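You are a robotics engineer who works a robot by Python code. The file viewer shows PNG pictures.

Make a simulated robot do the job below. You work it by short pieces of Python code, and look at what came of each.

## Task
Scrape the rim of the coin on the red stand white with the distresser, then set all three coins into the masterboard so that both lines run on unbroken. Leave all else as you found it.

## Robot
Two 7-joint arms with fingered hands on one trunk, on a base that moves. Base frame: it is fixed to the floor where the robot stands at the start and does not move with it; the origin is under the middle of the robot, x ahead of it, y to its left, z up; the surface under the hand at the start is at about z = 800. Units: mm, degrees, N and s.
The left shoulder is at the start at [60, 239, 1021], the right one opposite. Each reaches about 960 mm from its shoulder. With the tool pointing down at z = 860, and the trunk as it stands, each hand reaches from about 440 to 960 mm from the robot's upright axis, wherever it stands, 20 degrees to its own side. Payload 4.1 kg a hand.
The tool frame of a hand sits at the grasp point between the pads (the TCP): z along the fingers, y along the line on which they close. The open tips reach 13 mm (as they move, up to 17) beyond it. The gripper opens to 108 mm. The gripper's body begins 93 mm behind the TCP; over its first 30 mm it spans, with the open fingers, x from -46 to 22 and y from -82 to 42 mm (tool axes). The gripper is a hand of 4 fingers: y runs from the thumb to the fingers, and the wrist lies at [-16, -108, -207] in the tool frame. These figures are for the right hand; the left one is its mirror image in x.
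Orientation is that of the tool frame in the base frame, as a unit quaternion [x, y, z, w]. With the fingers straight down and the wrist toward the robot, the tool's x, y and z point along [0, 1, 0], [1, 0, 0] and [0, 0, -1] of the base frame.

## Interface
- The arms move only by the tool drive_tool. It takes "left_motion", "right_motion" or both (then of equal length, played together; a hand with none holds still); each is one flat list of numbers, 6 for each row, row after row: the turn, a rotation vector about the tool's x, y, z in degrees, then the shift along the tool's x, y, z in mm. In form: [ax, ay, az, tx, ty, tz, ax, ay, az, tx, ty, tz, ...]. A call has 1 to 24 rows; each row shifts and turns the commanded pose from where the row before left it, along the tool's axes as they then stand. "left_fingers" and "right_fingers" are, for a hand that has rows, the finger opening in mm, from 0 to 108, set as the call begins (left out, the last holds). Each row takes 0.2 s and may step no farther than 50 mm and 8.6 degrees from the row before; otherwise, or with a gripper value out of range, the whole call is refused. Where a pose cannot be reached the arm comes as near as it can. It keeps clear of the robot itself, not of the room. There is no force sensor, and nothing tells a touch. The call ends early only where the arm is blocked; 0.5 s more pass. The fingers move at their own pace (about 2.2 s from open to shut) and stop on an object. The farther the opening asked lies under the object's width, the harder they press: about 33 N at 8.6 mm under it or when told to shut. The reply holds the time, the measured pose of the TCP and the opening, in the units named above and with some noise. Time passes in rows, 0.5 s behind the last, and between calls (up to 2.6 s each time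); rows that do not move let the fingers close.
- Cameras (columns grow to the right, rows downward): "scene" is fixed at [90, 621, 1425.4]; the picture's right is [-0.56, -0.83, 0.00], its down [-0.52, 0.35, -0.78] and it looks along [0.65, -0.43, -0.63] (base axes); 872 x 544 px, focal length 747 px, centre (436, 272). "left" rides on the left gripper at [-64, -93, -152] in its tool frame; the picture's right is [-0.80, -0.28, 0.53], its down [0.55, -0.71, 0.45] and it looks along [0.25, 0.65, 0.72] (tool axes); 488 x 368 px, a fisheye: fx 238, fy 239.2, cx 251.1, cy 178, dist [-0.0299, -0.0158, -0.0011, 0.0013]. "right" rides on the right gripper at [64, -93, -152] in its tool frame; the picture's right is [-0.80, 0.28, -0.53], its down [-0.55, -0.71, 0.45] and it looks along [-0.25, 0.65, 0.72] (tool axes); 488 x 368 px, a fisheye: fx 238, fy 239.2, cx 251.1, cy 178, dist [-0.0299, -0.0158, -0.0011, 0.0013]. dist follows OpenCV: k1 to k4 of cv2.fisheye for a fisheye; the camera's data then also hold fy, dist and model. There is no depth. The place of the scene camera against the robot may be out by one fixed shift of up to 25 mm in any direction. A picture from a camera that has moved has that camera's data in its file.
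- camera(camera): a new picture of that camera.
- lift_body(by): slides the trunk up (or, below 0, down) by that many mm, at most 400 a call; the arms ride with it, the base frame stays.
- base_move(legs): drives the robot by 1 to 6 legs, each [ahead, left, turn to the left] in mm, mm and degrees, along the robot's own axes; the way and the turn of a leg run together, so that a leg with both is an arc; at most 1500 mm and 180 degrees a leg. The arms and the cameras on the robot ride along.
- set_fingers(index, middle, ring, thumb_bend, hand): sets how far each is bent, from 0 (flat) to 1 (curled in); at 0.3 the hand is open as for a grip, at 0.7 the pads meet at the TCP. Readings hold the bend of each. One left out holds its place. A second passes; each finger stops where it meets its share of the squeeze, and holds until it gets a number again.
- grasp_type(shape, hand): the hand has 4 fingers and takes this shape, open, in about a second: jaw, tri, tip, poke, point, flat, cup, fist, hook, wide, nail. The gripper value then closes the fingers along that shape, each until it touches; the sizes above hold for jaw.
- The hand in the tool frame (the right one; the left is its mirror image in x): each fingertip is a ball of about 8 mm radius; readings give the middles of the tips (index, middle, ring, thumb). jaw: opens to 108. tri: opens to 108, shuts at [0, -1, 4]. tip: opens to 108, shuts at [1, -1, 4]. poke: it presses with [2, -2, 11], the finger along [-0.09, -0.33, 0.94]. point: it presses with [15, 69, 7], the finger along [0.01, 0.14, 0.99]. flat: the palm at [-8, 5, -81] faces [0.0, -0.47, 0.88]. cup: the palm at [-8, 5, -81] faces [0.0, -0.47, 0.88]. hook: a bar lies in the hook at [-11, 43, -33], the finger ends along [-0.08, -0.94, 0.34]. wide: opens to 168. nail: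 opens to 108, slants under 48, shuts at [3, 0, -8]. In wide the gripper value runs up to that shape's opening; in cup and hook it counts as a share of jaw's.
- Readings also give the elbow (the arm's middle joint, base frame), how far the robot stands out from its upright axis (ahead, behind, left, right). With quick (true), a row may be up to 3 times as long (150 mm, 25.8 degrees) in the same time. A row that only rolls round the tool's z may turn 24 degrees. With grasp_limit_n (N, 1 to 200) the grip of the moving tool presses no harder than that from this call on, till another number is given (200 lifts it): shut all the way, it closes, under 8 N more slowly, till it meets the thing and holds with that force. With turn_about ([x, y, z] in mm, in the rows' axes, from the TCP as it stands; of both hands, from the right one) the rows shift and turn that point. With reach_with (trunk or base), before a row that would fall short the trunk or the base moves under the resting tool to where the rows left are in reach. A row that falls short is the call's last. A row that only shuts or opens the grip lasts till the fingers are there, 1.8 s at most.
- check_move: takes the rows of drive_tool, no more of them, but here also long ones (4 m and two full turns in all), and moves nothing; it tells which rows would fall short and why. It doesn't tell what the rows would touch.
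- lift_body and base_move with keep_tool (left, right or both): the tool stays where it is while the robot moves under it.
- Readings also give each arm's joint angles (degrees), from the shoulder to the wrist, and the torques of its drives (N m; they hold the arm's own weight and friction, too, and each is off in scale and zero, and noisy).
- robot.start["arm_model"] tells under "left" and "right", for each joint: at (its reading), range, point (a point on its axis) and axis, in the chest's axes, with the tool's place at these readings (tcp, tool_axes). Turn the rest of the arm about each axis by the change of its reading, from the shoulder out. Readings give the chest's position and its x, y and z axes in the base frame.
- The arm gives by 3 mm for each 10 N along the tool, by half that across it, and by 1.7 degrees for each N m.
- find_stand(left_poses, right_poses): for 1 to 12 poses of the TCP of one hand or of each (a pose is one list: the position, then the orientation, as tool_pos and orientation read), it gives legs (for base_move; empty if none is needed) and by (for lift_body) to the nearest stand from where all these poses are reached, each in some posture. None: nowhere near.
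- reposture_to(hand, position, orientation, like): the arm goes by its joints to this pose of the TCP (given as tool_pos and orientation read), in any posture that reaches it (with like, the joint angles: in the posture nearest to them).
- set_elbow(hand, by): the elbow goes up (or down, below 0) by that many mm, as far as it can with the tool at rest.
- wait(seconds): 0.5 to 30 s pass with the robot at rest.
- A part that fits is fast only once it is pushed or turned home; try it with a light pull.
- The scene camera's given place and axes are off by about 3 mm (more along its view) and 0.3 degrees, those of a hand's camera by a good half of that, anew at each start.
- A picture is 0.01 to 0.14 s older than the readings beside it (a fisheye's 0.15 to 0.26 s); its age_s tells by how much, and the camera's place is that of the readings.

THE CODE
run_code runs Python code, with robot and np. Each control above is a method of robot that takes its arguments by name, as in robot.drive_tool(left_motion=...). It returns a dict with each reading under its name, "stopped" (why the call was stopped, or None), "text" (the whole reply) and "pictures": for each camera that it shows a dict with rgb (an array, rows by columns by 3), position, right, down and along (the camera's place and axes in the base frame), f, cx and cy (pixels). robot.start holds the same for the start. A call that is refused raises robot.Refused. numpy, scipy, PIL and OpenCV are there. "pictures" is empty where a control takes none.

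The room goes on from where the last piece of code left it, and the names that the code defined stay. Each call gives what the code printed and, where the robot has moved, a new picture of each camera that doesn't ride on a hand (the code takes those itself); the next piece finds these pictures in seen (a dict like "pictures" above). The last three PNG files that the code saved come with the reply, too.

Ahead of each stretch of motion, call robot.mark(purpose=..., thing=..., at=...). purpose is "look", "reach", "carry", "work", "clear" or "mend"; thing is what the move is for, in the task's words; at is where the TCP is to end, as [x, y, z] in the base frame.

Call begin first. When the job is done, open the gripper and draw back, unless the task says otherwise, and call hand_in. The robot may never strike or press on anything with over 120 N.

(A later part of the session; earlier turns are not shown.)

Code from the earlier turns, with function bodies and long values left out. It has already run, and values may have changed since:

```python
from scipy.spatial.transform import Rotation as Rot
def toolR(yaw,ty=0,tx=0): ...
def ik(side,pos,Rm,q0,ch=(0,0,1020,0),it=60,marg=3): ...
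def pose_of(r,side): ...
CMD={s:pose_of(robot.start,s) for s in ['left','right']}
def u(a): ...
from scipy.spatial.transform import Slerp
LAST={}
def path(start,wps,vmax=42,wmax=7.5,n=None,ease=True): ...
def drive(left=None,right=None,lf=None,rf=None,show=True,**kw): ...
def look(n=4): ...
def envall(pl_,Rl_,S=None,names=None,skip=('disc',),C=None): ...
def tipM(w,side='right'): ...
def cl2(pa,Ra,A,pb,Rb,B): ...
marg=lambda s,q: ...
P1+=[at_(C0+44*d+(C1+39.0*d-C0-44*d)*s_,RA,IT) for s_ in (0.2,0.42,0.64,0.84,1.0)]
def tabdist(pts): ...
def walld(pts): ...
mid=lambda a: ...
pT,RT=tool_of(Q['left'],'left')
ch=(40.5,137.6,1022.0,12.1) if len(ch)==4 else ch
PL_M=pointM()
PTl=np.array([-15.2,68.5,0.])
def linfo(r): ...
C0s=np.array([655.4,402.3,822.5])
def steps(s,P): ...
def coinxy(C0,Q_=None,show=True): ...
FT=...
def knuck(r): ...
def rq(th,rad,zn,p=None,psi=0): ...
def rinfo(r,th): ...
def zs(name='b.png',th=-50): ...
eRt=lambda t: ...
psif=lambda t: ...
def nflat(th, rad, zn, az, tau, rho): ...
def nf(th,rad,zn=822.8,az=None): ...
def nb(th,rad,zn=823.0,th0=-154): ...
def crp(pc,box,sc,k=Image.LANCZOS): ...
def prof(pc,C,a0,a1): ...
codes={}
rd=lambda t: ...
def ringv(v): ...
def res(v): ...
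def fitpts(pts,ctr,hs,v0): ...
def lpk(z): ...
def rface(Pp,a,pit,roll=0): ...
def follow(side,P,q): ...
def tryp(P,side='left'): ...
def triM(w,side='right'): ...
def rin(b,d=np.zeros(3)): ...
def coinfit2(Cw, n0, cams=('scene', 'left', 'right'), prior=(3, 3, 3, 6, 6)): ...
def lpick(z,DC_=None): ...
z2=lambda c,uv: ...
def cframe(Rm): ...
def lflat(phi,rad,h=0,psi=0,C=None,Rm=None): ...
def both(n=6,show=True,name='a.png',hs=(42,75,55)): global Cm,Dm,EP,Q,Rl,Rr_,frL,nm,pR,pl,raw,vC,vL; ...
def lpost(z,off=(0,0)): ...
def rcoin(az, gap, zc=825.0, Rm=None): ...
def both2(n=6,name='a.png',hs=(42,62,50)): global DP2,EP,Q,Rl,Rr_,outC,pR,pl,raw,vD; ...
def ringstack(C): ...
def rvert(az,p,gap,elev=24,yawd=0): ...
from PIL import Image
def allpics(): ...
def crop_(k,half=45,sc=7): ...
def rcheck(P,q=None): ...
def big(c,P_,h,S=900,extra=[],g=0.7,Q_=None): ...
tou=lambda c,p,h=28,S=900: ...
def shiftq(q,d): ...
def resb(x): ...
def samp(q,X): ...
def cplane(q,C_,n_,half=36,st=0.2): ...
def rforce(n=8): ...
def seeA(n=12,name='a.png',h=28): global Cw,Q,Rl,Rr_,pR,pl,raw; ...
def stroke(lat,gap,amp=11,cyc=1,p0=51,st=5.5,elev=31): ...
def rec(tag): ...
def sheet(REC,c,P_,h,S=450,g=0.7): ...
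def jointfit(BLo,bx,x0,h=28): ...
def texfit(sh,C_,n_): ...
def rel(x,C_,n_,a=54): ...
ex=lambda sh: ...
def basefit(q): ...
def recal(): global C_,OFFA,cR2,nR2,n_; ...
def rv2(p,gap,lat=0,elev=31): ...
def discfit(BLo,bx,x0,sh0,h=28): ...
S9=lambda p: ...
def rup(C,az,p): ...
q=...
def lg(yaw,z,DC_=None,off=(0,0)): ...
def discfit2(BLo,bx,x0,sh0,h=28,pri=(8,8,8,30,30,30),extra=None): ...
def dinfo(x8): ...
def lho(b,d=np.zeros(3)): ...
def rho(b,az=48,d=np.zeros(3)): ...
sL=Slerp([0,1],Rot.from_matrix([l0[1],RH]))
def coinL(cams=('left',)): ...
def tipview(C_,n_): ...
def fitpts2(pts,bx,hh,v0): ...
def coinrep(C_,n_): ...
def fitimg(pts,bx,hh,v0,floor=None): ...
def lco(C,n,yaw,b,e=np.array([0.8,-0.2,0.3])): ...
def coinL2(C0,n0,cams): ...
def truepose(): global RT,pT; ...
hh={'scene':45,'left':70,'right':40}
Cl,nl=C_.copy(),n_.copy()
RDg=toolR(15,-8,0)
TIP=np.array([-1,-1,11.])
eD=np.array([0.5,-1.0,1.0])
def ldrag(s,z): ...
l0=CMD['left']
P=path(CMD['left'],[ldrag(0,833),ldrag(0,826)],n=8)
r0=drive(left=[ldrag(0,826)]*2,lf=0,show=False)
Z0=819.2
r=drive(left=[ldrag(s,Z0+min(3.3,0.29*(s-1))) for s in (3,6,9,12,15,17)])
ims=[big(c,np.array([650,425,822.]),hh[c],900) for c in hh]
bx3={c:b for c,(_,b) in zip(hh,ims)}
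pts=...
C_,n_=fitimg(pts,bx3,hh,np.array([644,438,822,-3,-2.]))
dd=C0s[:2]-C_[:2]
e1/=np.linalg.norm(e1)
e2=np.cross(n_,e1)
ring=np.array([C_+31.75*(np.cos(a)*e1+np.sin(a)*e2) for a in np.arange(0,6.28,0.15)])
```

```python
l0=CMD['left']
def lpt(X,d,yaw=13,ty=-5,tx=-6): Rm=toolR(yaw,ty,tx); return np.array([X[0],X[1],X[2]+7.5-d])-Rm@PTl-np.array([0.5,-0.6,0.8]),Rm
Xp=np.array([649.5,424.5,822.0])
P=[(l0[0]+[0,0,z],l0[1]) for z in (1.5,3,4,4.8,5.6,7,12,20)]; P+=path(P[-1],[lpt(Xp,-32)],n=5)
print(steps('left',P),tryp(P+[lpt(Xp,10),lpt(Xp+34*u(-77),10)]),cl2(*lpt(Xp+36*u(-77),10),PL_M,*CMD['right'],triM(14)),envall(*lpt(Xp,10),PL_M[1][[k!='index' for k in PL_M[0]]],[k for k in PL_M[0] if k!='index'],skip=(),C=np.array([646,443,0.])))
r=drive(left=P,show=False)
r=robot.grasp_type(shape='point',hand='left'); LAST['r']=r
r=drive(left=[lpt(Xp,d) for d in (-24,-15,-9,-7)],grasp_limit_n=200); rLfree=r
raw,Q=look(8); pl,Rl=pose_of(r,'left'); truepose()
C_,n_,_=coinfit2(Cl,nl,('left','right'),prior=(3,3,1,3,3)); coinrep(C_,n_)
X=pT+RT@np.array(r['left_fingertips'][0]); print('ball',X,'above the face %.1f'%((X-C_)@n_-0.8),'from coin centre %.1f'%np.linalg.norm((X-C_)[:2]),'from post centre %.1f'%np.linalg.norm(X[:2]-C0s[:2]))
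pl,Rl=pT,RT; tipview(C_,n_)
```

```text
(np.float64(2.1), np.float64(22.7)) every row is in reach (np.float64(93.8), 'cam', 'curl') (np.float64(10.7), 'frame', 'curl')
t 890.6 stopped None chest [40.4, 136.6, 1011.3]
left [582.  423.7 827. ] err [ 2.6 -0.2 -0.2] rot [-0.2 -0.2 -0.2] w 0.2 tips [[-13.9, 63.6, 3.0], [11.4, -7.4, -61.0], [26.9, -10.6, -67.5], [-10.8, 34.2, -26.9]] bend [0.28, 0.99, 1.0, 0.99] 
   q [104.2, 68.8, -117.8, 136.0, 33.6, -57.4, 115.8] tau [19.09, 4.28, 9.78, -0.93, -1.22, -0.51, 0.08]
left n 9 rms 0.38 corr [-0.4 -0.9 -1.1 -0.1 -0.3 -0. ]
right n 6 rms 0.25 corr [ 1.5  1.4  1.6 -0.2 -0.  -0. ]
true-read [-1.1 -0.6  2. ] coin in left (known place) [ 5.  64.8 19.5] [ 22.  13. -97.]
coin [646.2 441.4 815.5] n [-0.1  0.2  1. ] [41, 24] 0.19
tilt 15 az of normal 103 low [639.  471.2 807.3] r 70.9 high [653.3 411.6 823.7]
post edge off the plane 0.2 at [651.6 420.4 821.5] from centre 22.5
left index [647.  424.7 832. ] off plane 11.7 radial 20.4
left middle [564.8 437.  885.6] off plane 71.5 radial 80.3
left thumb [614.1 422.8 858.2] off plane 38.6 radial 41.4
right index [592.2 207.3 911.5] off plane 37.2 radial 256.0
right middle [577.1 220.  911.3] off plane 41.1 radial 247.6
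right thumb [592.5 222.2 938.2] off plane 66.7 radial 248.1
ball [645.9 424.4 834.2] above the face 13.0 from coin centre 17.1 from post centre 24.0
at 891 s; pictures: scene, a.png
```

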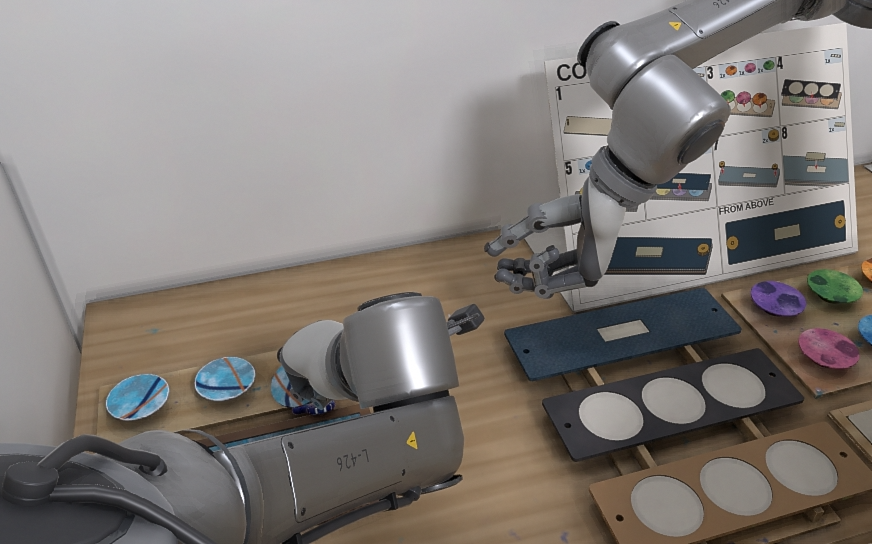

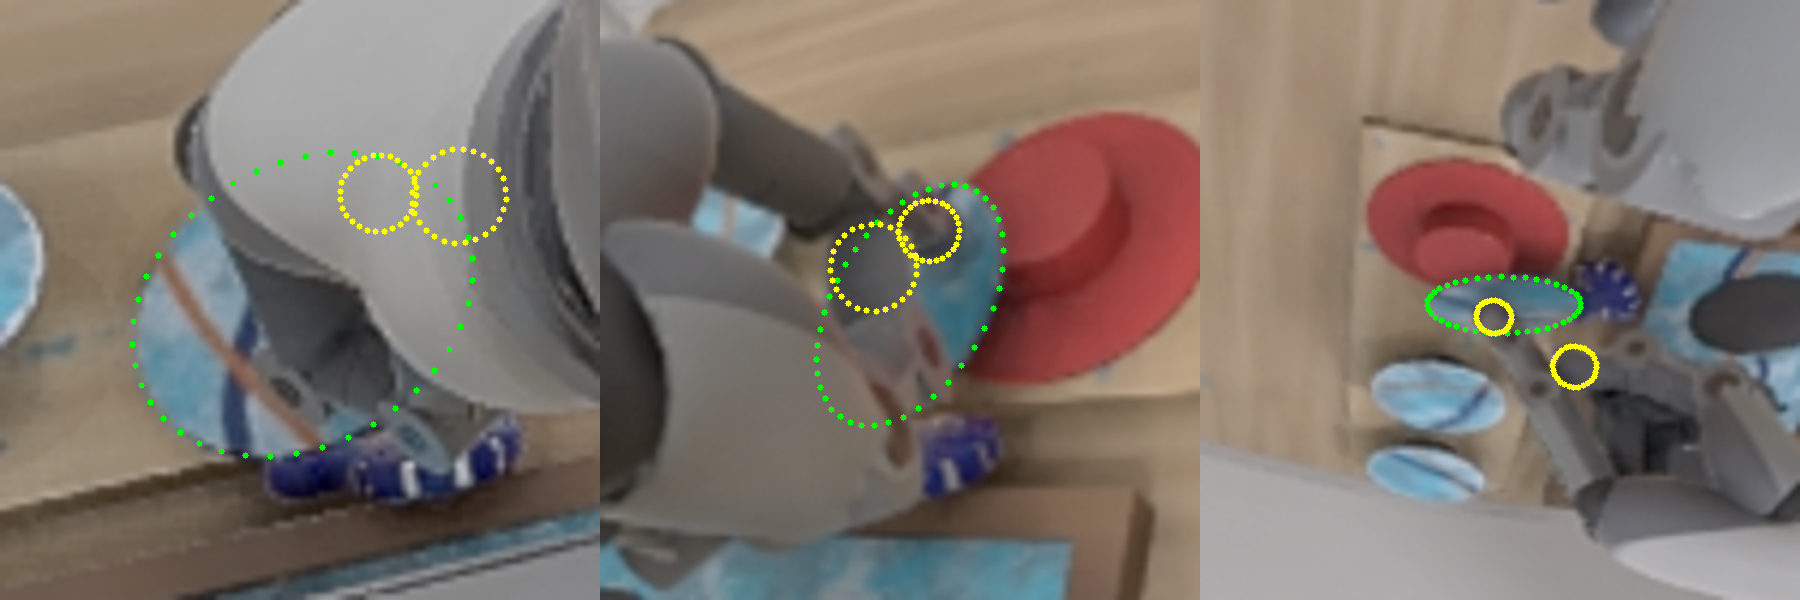

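```python
r=drive(left=[lpt(Xp,d) for d in (-5,-1,3,7,10)],show=False); linfo(r); print(r['left_fingertips'][0])
r=drive(left=[lpt(Xp+s*u(-77)+[0,0,min(1.3,0.27*s)],10) for s in (2,5,8,11)],show=False); linfo(r); print(r['left_fingertips'][0])
raw,Q=look(8); pl,Rl=pose_of(r,'left'); truepose()
ims=[big(c,np.array([650,430,822.]),hh[c],600) for c in hh]; bx3={c:b for c,(_,b) in zip(hh,ims)}
Image.fromarray(np.hstack([a for a,_ in ims])).save('a.png')
C_,n_,_=coinfit2(np.array([647,436,821.]),np.array([0,0.05,1]),prior=(6,6,3,8,8)); coinrep(C_,n_)
```

```text
ball [652.3 426.2 827.9] F [ 1.6 -1.6 -6. ] bend 0.26 tcp [581.6 424.3 813.6]
[-15.2, 70.4, -3.8]
   ball [656.8 414.  829.7] F [ 1.3 -2.9 -8.1] bend 0.26 tcp [585.1 412.5 816.8]
[-16.0, 71.0, -2.3]
left n 6 rms 0.35 corr [ 1.1  1.8 -0.9 -0.1 -0.3 -0.2]
right n 4 rms 0.32 corr [ 2.   2.2  2.  -0.1 -0.  -0.1]
true-read [-1.2  1.6 -0.5] coin in left (known place) [12.7 65.4  7.4] [ 22.  15. -96.]
coin [648.8 437.8 823.2] n [ 0. -0.  1.] [44, 33, 30] 0.24
tilt 1 az of normal -69 low [660.1 408.1 822.5] r 7.5 high [637.4 467.4 823.9]
post edge off the plane -0.5 at [662.  385.  821.5] from centre 54.4
left index [656.8 414.  829.7] off plane 7.0 radial 24.9
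left middle [566.5 425.6 875. ] off plane 51.4 radial 83.5
left thumb [616.9 411.2 850.5] off plane 27.6 radial 41.3
right index [592.  207.1 911.6] off plane 92.6 radial 236.0
right middle [577.  219.8 911.3] off plane 91.9 radial 228.0
right thumb [592.3 222.  938.2] off plane 118.9 radial 221.0
at 893 s; pictures: scene, a.png
```

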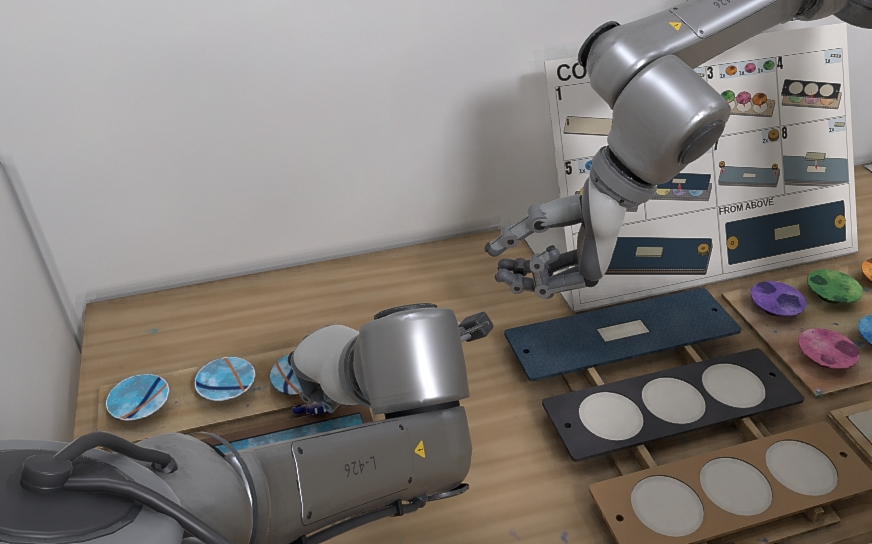

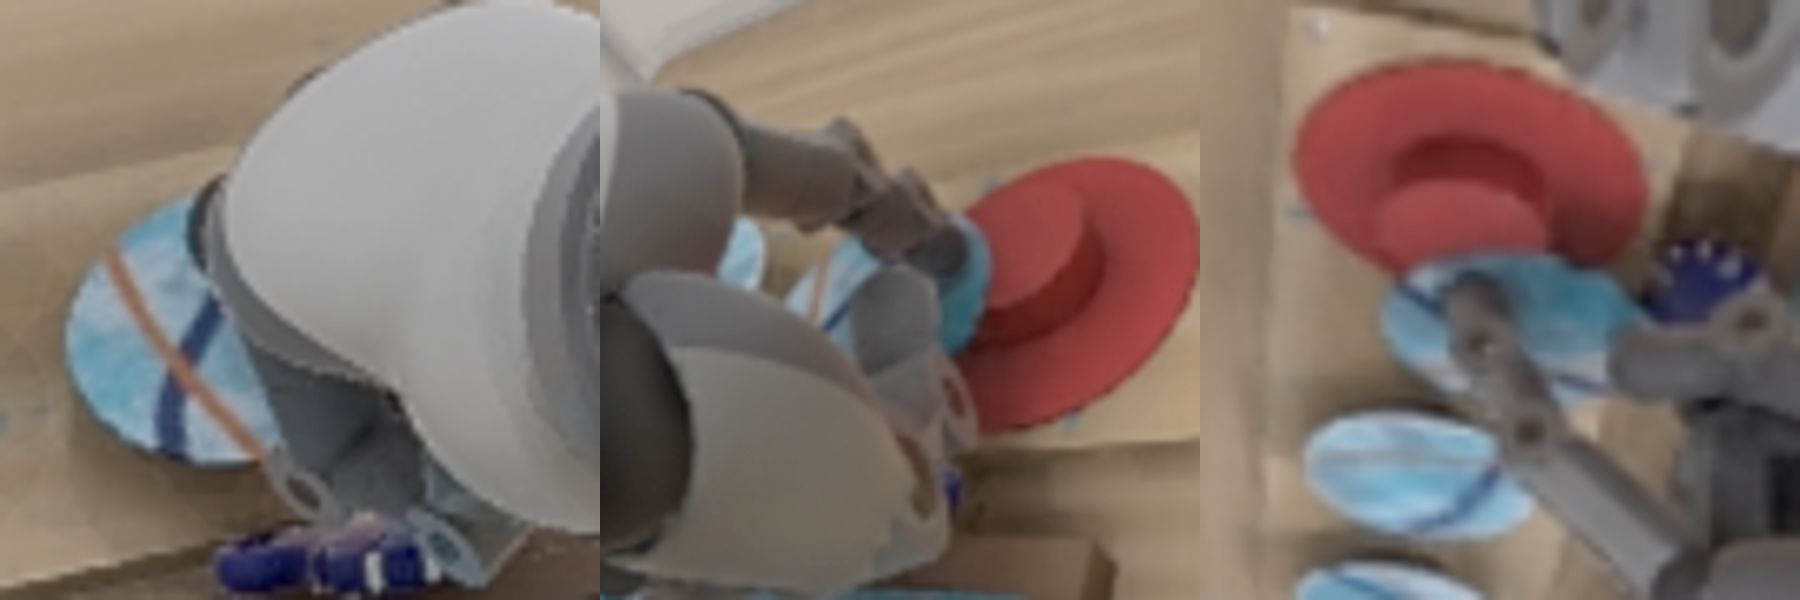

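```python
X1=Xp+11*u(-77)+[0,0,1.3]; Cprev=C_.copy()
r=drive(left=[lpt(X1+s*u(-84),12) for s in (2,5,8,10)],show=False); linfo(r); print(r['left_fingertips'][0])
raw,Q=look(8); pl,Rl=pose_of(r,'left'); truepose()
ims=[big(c,np.array([650,425,822.]),hh[c],600) for c in hh]
Image.fromarray(np.hstack([a for a,_ in ims])).save('a.png')
C_,n_,_=coinfit2(Cprev+6*u(-84),np.array([0,0.01,1]),prior=(6,6,1,2,2)); print(C_-Cprev)
```

```text
ball [657.4 406.5 829.1] F [ -1.4  -4.6 -12.3] bend 0.26 tcp [587.  404.6 816.3]
[-15.4, 69.9, -1.4]
left n 5 rms 0.32 corr [ 0.9  2.2 -2.7 -0.1 -0.1  0.1]
right n 4 rms 0.2 corr [ 1.1  1.2  2.  -0.1  0.1  0.1]
true-read [-2.3 -1.1  0.3] coin in left (known place) [23.3 67.   7.5] [ 22.  16. -96.]
coin [651.1 428.5 821.9] n [-0. -0.  1.] [48, 29, 52] 0.21
[ 2.3 -9.2 -1.2]
at 895 s; pictures: scene, a.png
```

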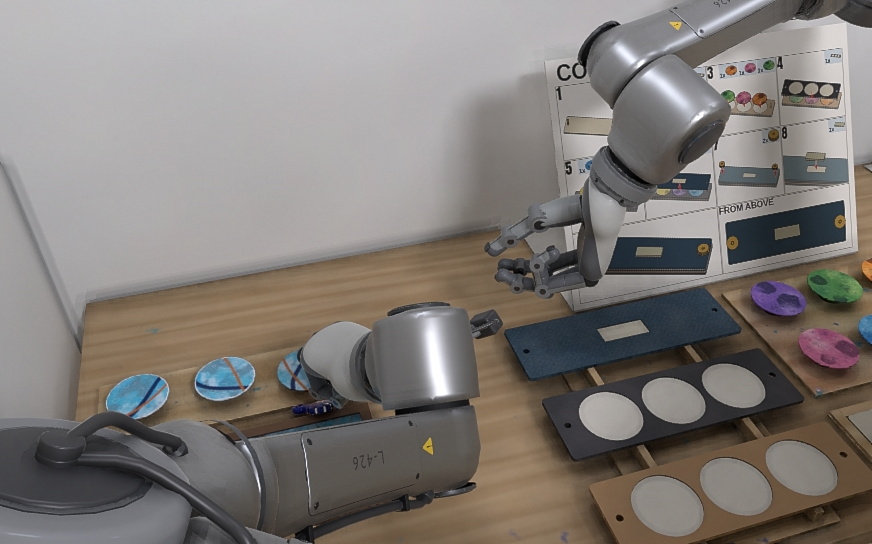

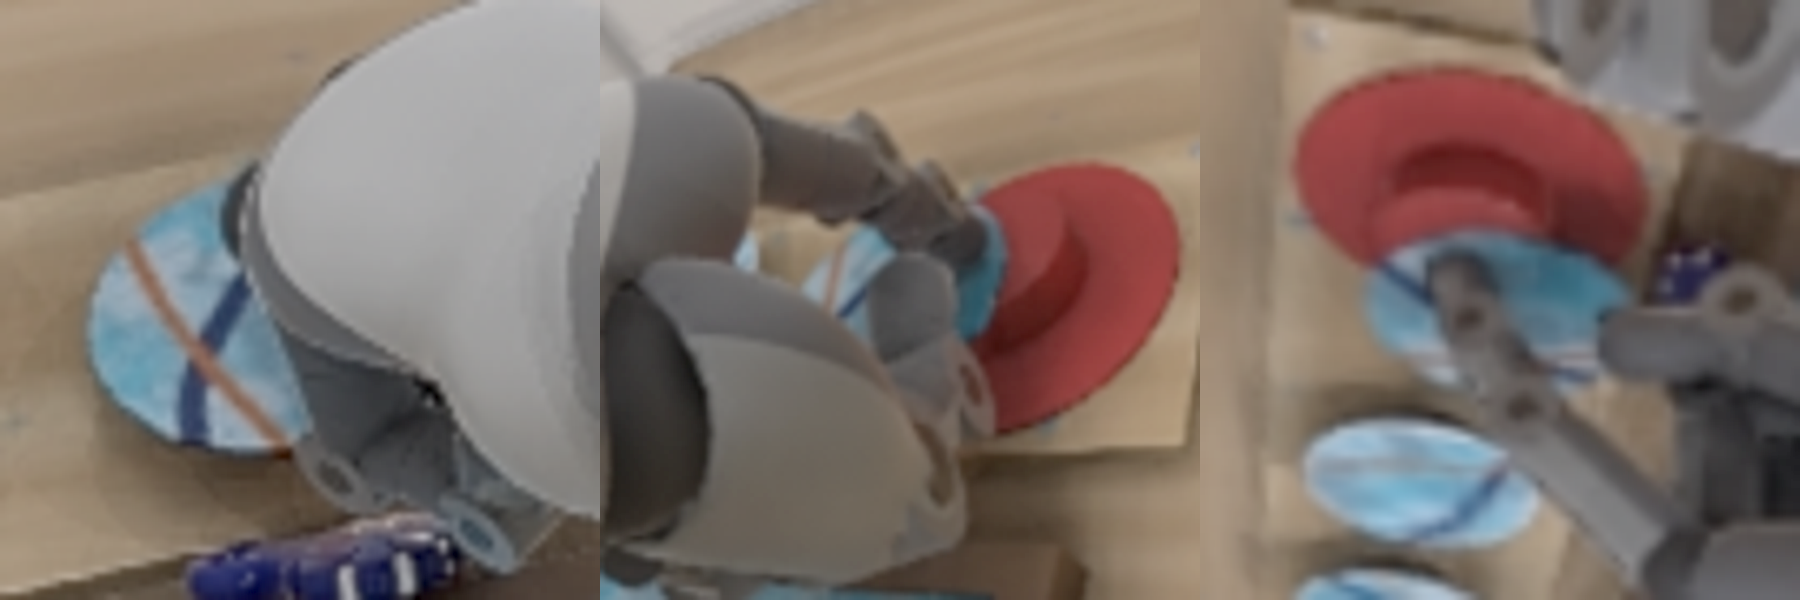

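```python
X2=X1+10*u(-84); Cprev=C_.copy()
P=[lpt(X2+s*u(-84),d) for s,d in ((2,11),(6,10),(10,9),(14,8),(16.5,7))]; X3=X2+16*u(-84)
P+=[lpt(X3,d) for d in (5,3,1.5,0,-2,-6)]
r=drive(left=P,show=False); linfo(r); print(r['left_fingertips'][0])
raw,Q=look(8); pl,Rl=pose_of(r,'left'); truepose()
ims=[big(c,np.array([653,410,822.]),hh[c],600) for c in hh]
Image.fromarray(np.hstack([a for a,_ in ims])).save('a.png')
C_,n_,_=coinfit2(Cprev+16*u(-84),np.array([0,0.01,1]),prior=(6,6,1,2,2)); print(C_-Cprev, pT+RT@np.array(r['left_fingertips'][0]))
```

```text
ball [653.1 387.3 837.6] F [ 0.1 -0.1  0.1] bend 0.28 tcp [586.2 386.1 828.9]
[-14.4, 65.9, -0.4]
left n 6 rms 0.28 corr [ 1.9  0.5 -0.6 -0.1 -0.  -0. ]
right n 5 rms 0.34 corr [ 1.5  1.6  1.7 -0.1 -0.1 -0. ]
true-read [-0.6 -1.4 -0.7] coin in left (known place) [43.4 69.3 15.6] [ 22.  12. -97.]
coin [645.4 407.5 820.8] n [-0.1  0.   1. ] [34, 25, 38] 0.19
[ -5.7 -21.   -1.2] [652.4 386.1 836.9]
at 897 s; pictures: scene, a.png
```

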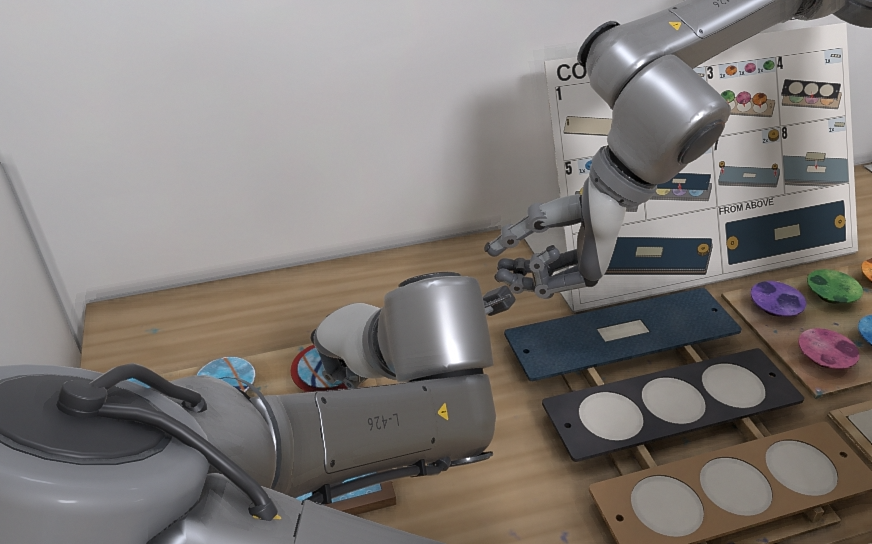

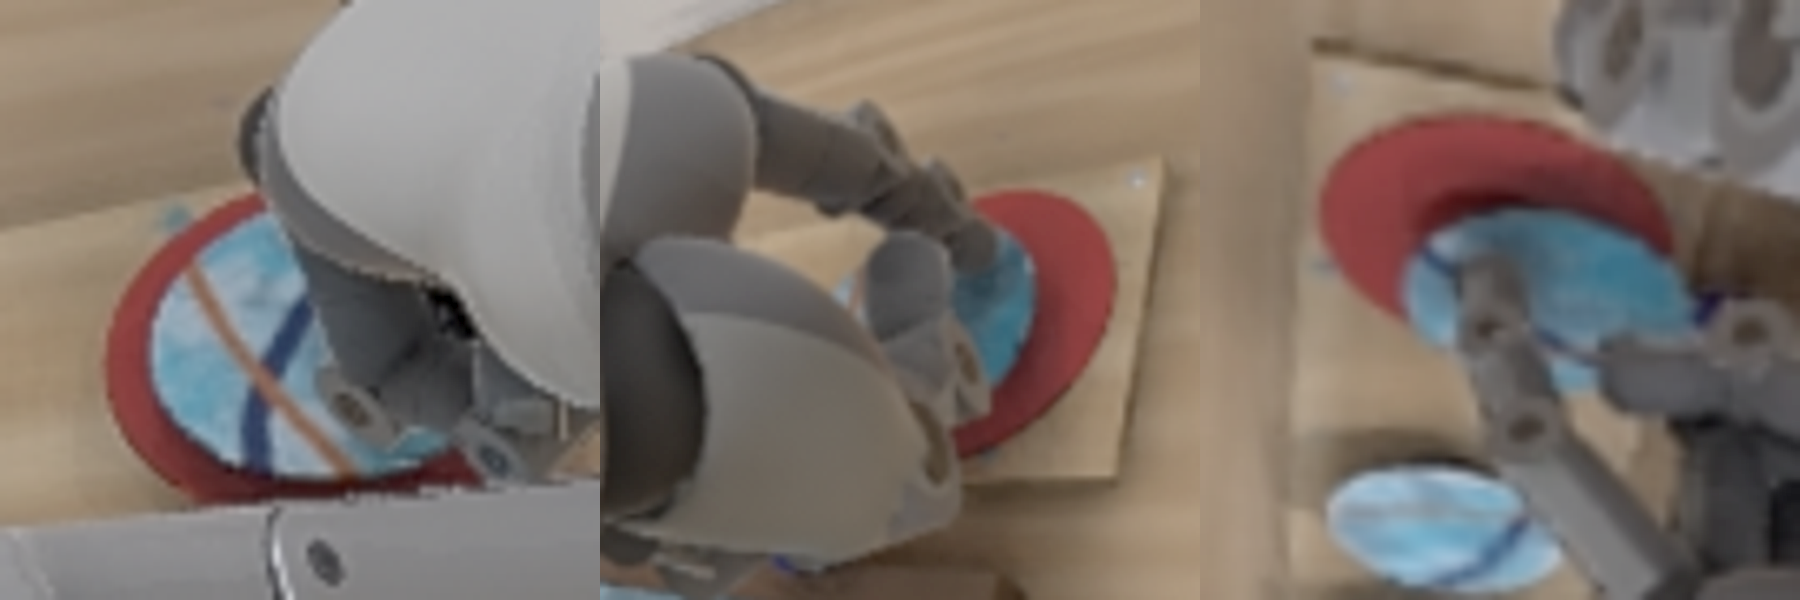

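```python
C_,n_,_=coinfit2(C_,np.array([0,0.001,1]),prior=(3,3,0.3,0.1,0.1)) if False else (coinxy(np.array([645.4,407.5,822.5])),None,None); print(C_)
X4=X3+np.array([-3.4,18.9,0]); sh=np.r_[C0s[:2]-C_[:2],0]; print(sh)
P=[lpt(X3+(X4-X3)*f,d) for f,d in ((0.3,-7),(0.75,-6),(1,-3),(1,0),(1,3),(1,6))]+[lpt(X4+sh*f,7) for f in (0.2,0.5,0.8,1.0)]+[lpt(X4+sh,d) for d in (5,3,1.5,0,-2,-7,-18)]
r=drive(left=P,show=False); linfo(r)
raw,Q=look(6); pl,Rl=pose_of(r,'left'); CC=coinxy(np.r_[C0s[:2],822.5]); print(CC)
Image.fromarray(np.hstack([big(c,np.array([653,410,822.]),hh[c],600)[0] for c in hh])).save('a.png')
for k in (135,136,137,138,182,183,184,185,186,187,188,189): print('####',k); print(codes[k][:900])
```

```text
scene [643.1 408. ] {'navy': [-157.2, -15.6, 123.0, 150.2], 'orange': [32.4, 149.8]}
left [643.7 406.2] {'navy': [-172.1, -155.0, -26.9, 18.2], 'orange': [-146.3, 34.9, 176.6]}
right [642.4 406.6] {'navy': [-37.1, 73.6, 120.5], 'orange': [54.4, 129.7]}
[643.1 406.6 822.5]
[12.3 -4.3  0. ]
   ball [663.3 403.3 849.3] F [ 1.3 -0.4 -1.3] bend 0.28 tcp [594.5 402.  840.6]
scene [653.2 403.8] {'navy': [-165.3, 27.0, 125.6, 159.9, 175.5], 'orange': [150.9]}
left [654.8 403.3] {'navy': [-37.9, 93.2, 148.9], 'orange': [35.9, 69.5, 126.2]}
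right [654.5 399.9] {'navy': [-37.3, 120.4], 'orange': [40.5, 142.6]}
[654.5 403.3 822.5]
#### 135
CC=np.array([653.6,402.6,822.5]); eL=np.array([1.0,-0.6,-0.9]); RB=toolR(-107,0,-11)
pl0=CMD['left'][0]
P=path(CMD['left'],[(pl0+4*d+[0,0,8],RA),at_(FT(452,637,832),RB,TT),at_(FT(449.5,635,813),RB,TT)],vmax=14)
P+=[at_(FT(449.5,t,813),RB,TT) for t in (629,620,608,595,582,569,556,543,531)]+[at_(FT(447,t,812.5),RB,TT) for t in (521,515)]
print([envall(*p,LO[1],LO[0],skip=())[:3] for p in P]); print(min(cl2(*p,LO,*Rw,RWo)[0] for p in P))
c=chk(left=P,show=False); print(c['text'][:100])

#### 136
P=path(CMD['left'],[(pl0+4*d+[0,0,8],RA),at_(FT(453,637,830),RB,TT),at_(FT(451.3,635,813),RB,TT)],vmax=14)
P+=[at_(FT(451.3,t,813),RB,TT) for t in (629,620,608,595,582,569,556,543,531)]+[at_(FT(450,t,812.5),RB,TT) for t in (521,515)]
P+=[at_(FT(450,517,818),RB,TT),at_(FT(448,520,835),RB,TT)]
robot.mark(purpose='mend',thing='distresser, out of the gap onto the table',at=P[-1][0].round().tolist())
r=drive(left=P)
raw,Q=look(2)
save(raw['scene'],'a.png',1.5); save(raw['left'],'b.png',2.5); save(raw['right'],'c.png',2.5)

#### 137
qL=locate(raw['left'],'left',names=STATIC+['coinM','coinL'],thr=0.9); qS=Q['scene']; qR=locate(raw['right'],'right',names=STATIC+['coinM','coinL'],thr=0.85)
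print(fitcircle(qL,(655,402,823.5),R=31.85,fixR=True,w=4),fitcircle(qS,(655,402,823.5),R=31.85,fixR=True,w=4))
Image.fromarray(np.hstack([planeview(q,np.array([0,0,806.5]),np.array([0,-1.,0]),np.array([-1.,0,0]),(-370,-290),(-595,-535),7) for q in (qL,qS,qR)])).save('a.png')
qLn=np.array(LAST['r']['left_joint angles']); ch=(*LAST['r']['chest position'],12.1); qRn=np.array(LAST['r']['right_joint angles'])
for yaw in (-150,-170,-185,-195):
    q=qLn.copy()
    for y_ in np.linspace(-107,yaw,10): q,e,pts=ik('left',np.array([562,322,801.]),toolR(y_),q,ch)
    print(yaw,round(e,1),q.round(),pts[3].round(),pts[5].round())

#### 138

import inspect
for nm in ['toolR','path','drive','chk','status','look','avg','cal','locate','proj','onz','planeview','crop','save','enh','over','fk','ik','follow','marg','tipM','nailM','cl2','envall','envx','dpts','fitW','fitD','presspose','force','rimside','polar','lineangs','fitcircle','tview','tool_of']:
    try:
        f=globals()[nm]
        print(nm, inspect.signature(f))
    except Exception as e:
        print(nm,'ERR',e)
print(status(LAST['r']) if 'r' in inspect.signature(status).parameters else status())
print(CMD)

#### 182

frW=(np.array([593.8,323.3,803.3]),Rz(101.6)); EP={}
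for c in ('scene','left','right'):
    e_,col=edgepts(Q[c],frW[0]); good=(col[:,0]-col[:,2])>18; EP[c]=e_[good]
v,sh=fitS([0.01]*6,frW,Q,EP,free=True,prior=(3,3,0.3,0.5,0.5,6))
DC=W(v,np.zeros((1,3)),frW)[0]; yawP=101.6+v[5]-90; print(DC,yawP)
RP=toolR(yawP); gP=np.array([DC[0],DC[1],0])-RP@np.array([-1.2,0.9,0])+[0,0,799.0]; print(gP)
A_=(gP+[-0.8,0.3,24],RP)
PL_=pathv(CMD['left'],(CMD['left'][0]+A_[0])/2+[0,0,16],A_,12)
sim2(PL_,[CMD['right']],tipM(70,'left'),triM(36)); c=chk(PL_)

#### 183

robot.mark(purpose='mend',thing='distresser',at=gP.round(1).tolist())
r=robot.grasp_type(shape='nail',hand='left'); LAST['r']=r
r=drive(left=PL_,lf=40)
raw={c:avg(c,2) for c in ('left','right')}; Q={c:locate(raw[c],c) for c in raw}
pT,RT=tool_of(Q['left'],'left'); eL=pT-CMD['left'][0]; print(pT,eL)
frW=(DC,Rz(yawP+90)); EP={}
e_,col=edgepts(Q['left'],DC); EP['left']=e_[(col[:,0]-col[:,2])>18]
v,_=fitS([0.05]*6,frW,Q,EP,prior=(3,3,0.05,0.1,0.1,6)); DC2=W(v,np.zeros((1,3)),frW)[0]; print(DC2, 'disc in left frame',RT.T@(DC2-pT))
BX=show3(v,frW)

#### 184

r0=LAST['r']
g=CMD['left'][0]+0.6*RP[:,0]; g[2]=799.2
r=drive(left=[(g+[0,0,14],RP),(g+[0,0,6],RP),(g+[0,0,2],RP),(g,RP)])
print(force('left',r0,r))

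#### 185

raw={c:avg(c,2) for c in ('left','right','scene')}; Q={c:(locate(raw[c],c) if c!='scene' else cal(raw[c],c)) for c in raw}
pT,RT=tool_of(Q['left'],'left'); print(pT,pT-CMD['left'][0],'disc in left frame',RT.T@(DC-pT))
tp=np.array([pT+RT@np.array(r['left_fingertips'][i]) for i in (0,3)])
BX=show3(np.zeros(6),frW,extra=[(tp,(255,255,0))])

#### 186

g=g-0.5*RP[:,0]+[0,0,-0.7]
r=drive(left=[(g,RP)]*6,lf=0,grasp_limit_n=5); print(force('left',r0,r))
r=drive(left=[(g+[0,0,dz],RP) for dz in (4,11,19,27)])
raw={c:avg(c,2) for c in ('left','right','scene')}; Q={c:(locate(raw[c],c) if c!='scene' else cal(raw[c],c)) for c in raw}
pT,RT=tool_of(Q['left'],'left'); fr=(pT,RT@FL); BX=show3(vL,fr)

#### 187

n=12
PLh=path(CMD['left'],[Lh],n=n); PRh=path(CMD['right'],[Rpre],n=n)
sim2(PLh,PRh,NL,triM(36)); c=chk(PLh,PRh)
if 'every row' in c['text']:
    robot.mark(purpose='mend',thing='distresser',at=hopose(*Lh)[0].round(1).tolist())
    r=drive(PLh,PRh,rf=20)
    raw,Q=look(3)
    for c in ('left','right'): Q[c]=locate(raw[c],c)
    pT,RT=tool_of(Q['left'],'left'); pTR,RTR=tool_of(Q['right'],'right'); fr=(pT,RT@FL); print(pT-CMD['left'][0],pTR-CMD['right'][0])
    Dw=W(vL,np.zeros((1,3)),fr)[0]; EP={}
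    for c in ('scene','left','right'):
        e_,col=edgepts(Q[c],Dw); EP[c]=e_[(col[:,0]-col[:,2])>18]
    vL,_=fitS(vL,fr,Q,EP); BX=show3(vL,fr)

#### 188

Rd=fr[1]@Rot.from_rotvec(np.radians(vL[3:])).as_matrix(); Dw=fr[0]+fr[1]@vL[:3]
Rr=np.stack([np.cross(-Rd[:,2],Rd[:,0]),-Rd[:,2],Rd[:,0]],1)
DR=np.array([0.3,0.3,6.0]); eR=pTR-CMD['right'][0]
goal=(Dw-Rr@DR-eR,Rr)
PR_=path(CMD['right'],[(goal[0]-38*Rr[:,2],Rr),goal],vmax=14)
r=drive(right=PR_)
raw,Q=look(3)
for c in ('left','right'): Q[c]=locate(raw[c],c)
pT,RT=tool_of(Q['left'],'left'); pTR,RTR=tool_of(Q['right'],'right'); fr=(pT,RT@FL)
Dw=W(vL,np.zeros((1,3)),fr)[0]; print('disc in right frame',RTR.T@(Dw-pTR))
pr0,Rr0=pose_of(r,'right'); pl0,Rl0=pose_of(r,'left'); print('by readings',Rr0.T@(W(vL,np.zeros((1,3)),(pl0,Rl0@FL))[0]-pr0))
tf=np.array(r['right_fingertips']); ims=[]
for c,hh in (('scene',30),('left',40),('right',40)):
    uv=proj(Q[c],Dw)[0].astype(int); box=(uv[0]-hh+8,uv[1]-hh-5,uv[0]+hh+8,uv[1]+hh-5); ex_=[(W(vL,outline(),fr),(0,255,0))]
    for i,rad in ((0,6.8),(1,6.8),
#### 189

p_,R_=CMD['right']; g_=(p_+R_@np.array([-1.0,0.4,0.3]),R_)
r=drive(right=[g_]*7,rf=0,grasp_limit_n=14); status(r,['left'])
if 2<r['right_gripper_width']<8:
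    r=drive(left=[CMD['left']]*2,lf=46)
    B1=(g_[0]-52*R_[:,2],R_)
    r=drive(right=path(CMD['right'],[B1],vmax=20))
raw,Q=look(3)
for c in ('left','right'): Q[c]=locate(raw[c],c)
pTR,RTR=tool_of(Q['right'],'right'); frR=(pTR,RTR@FR); vR=np.array([6.,0,0,0,0,0])
BX=show3(vR,frR,both=True)
at 901 s; pictures: scene, a.png
```

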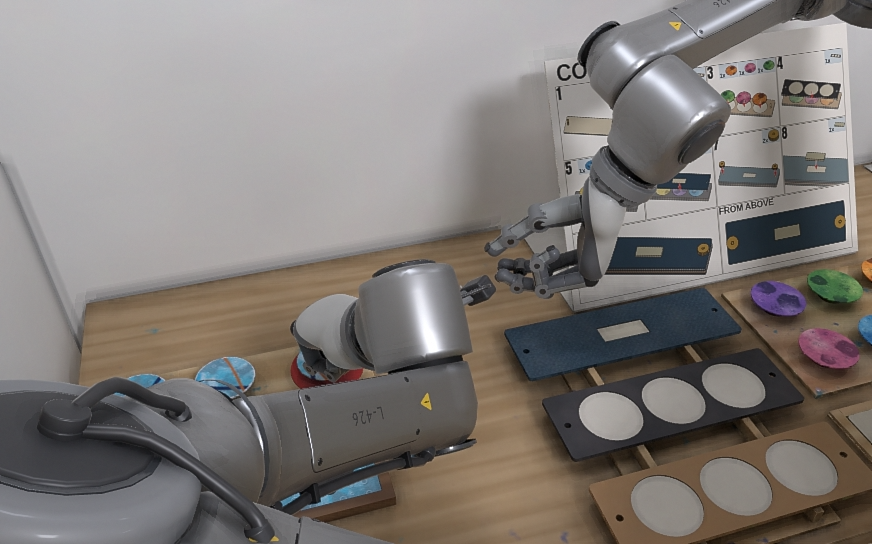

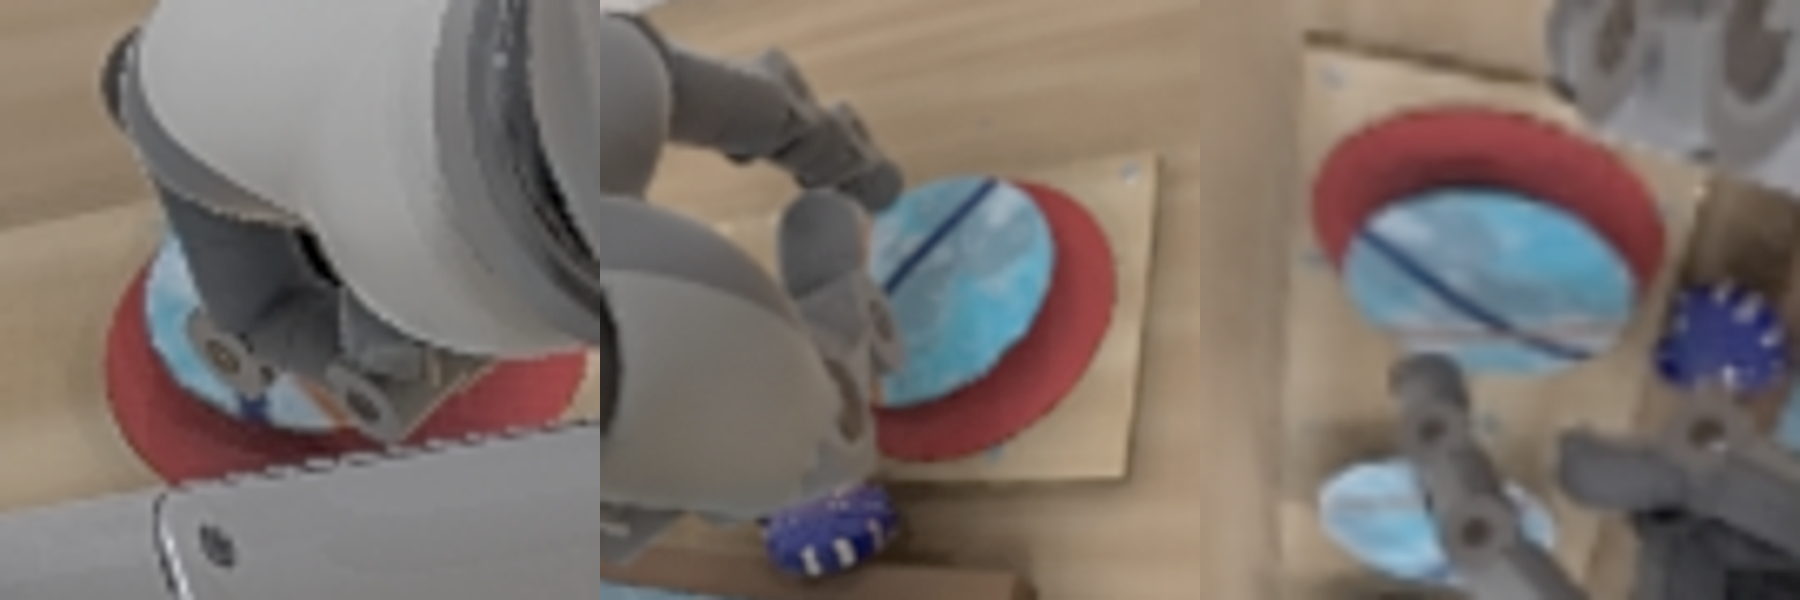

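```python
PTf=np.array([-14.4,66,0.])
def lsw(F_,t,z,yaw=-52): Rm=toolR(yaw,-3,-6); return FT(F_,t,z)-Rm@PTf-np.array([0.8,-0.6,0.8]),Rm
sL=Slerp([0,1],Rot.from_matrix([CMD['left'][1],lsw(450,640,811)[1]]))
mid=(FT(475,615,858)-sL(0.55).as_matrix()@PTf,sL(0.55).as_matrix())
P1=path(CMD['left'],[mid,lsw(450.5,642,832)],n=11)+[lsw(450.3,641,z) for z in (824,817,813)]
P2=[lsw(450,t,812) for t in (636,628,618,606,593,580,567,554,542)]+[lsw(449,t,810.5) for t in (531,521,513)]+[lsw(449,515,816),lsw(448,518,835)]
print(steps('left',P1),tryp(P1+P2))
q=np.array(r['left_joint angles'],float)
for p_ in (P1+P2)[::3]:
    q,e,pt=ik('left',*p_,q,ch); print(round(e),marg('left',q),envall(*p_,PL_M[1],PL_M[0],skip=(),C=CC),'wall',walld(pt),'tab',tabdist(pt),cl2(*p_,PL_M,*CMD['right'],triM(14))[0])
```

```text
Traceback (most recent call last):
  File "code557", line 3, in <module>
    sL=Slerp([0,1],Rot.from_matrix([CMD['left'][1],lsw(450,640,811)[1]]))
                                                   ~~~^^^^^^^^^^^^^
  File "code557", line 2, in lsw
    def lsw(F_,t,z,yaw=-52): Rm=toolR(yaw,-3,-6); return FT(F_,t,z)-Rm@PTf-np.array([0.8,-0.6,0.8]),Rm
                                                         ~~^^^^^^^^
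TypeError: 'list' object is not callable
at 901 s; pictures: none, as the robot has not moved
```

```python
import inspect
raw,Q=look(3)
from PIL import Image
Image.fromarray(np.clip(raw['scene']['rgb'],0,255).astype(np.uint8)).resize((1744,1088),Image.LANCZOS).save('a.png')
Image.fromarray(np.hstack([np.clip(raw[c]['rgb'],0,255).astype(np.uint8) for c in ('left','right')])).resize((1800,679),Image.LANCZOS).save('b.png')
print(codes[481]); print(codes[480])
```

```text
for i in range(400,1001):
    ls=linecache.getlines('code%d'%i)
    if ls: codes[i]=''.join(ls)
print(max(codes))
for k in range(468,475):
    print('#####',k); print(codes[k][:1700])

for n in ['coinfit2','fitpts','zoom3','planeview','envx','marg','ik','cframe','both2','avg','cal','proj','ray','edgepts','fitS','showT','W','outline','bl','tipsrel','carddist','armcl','lpick']:
    try:
        print(inspect.getsource(globals()[n]))
    except Exception as e:
        print(n,'ERR',e)
at 901 s; pictures: a.png, b.png
```

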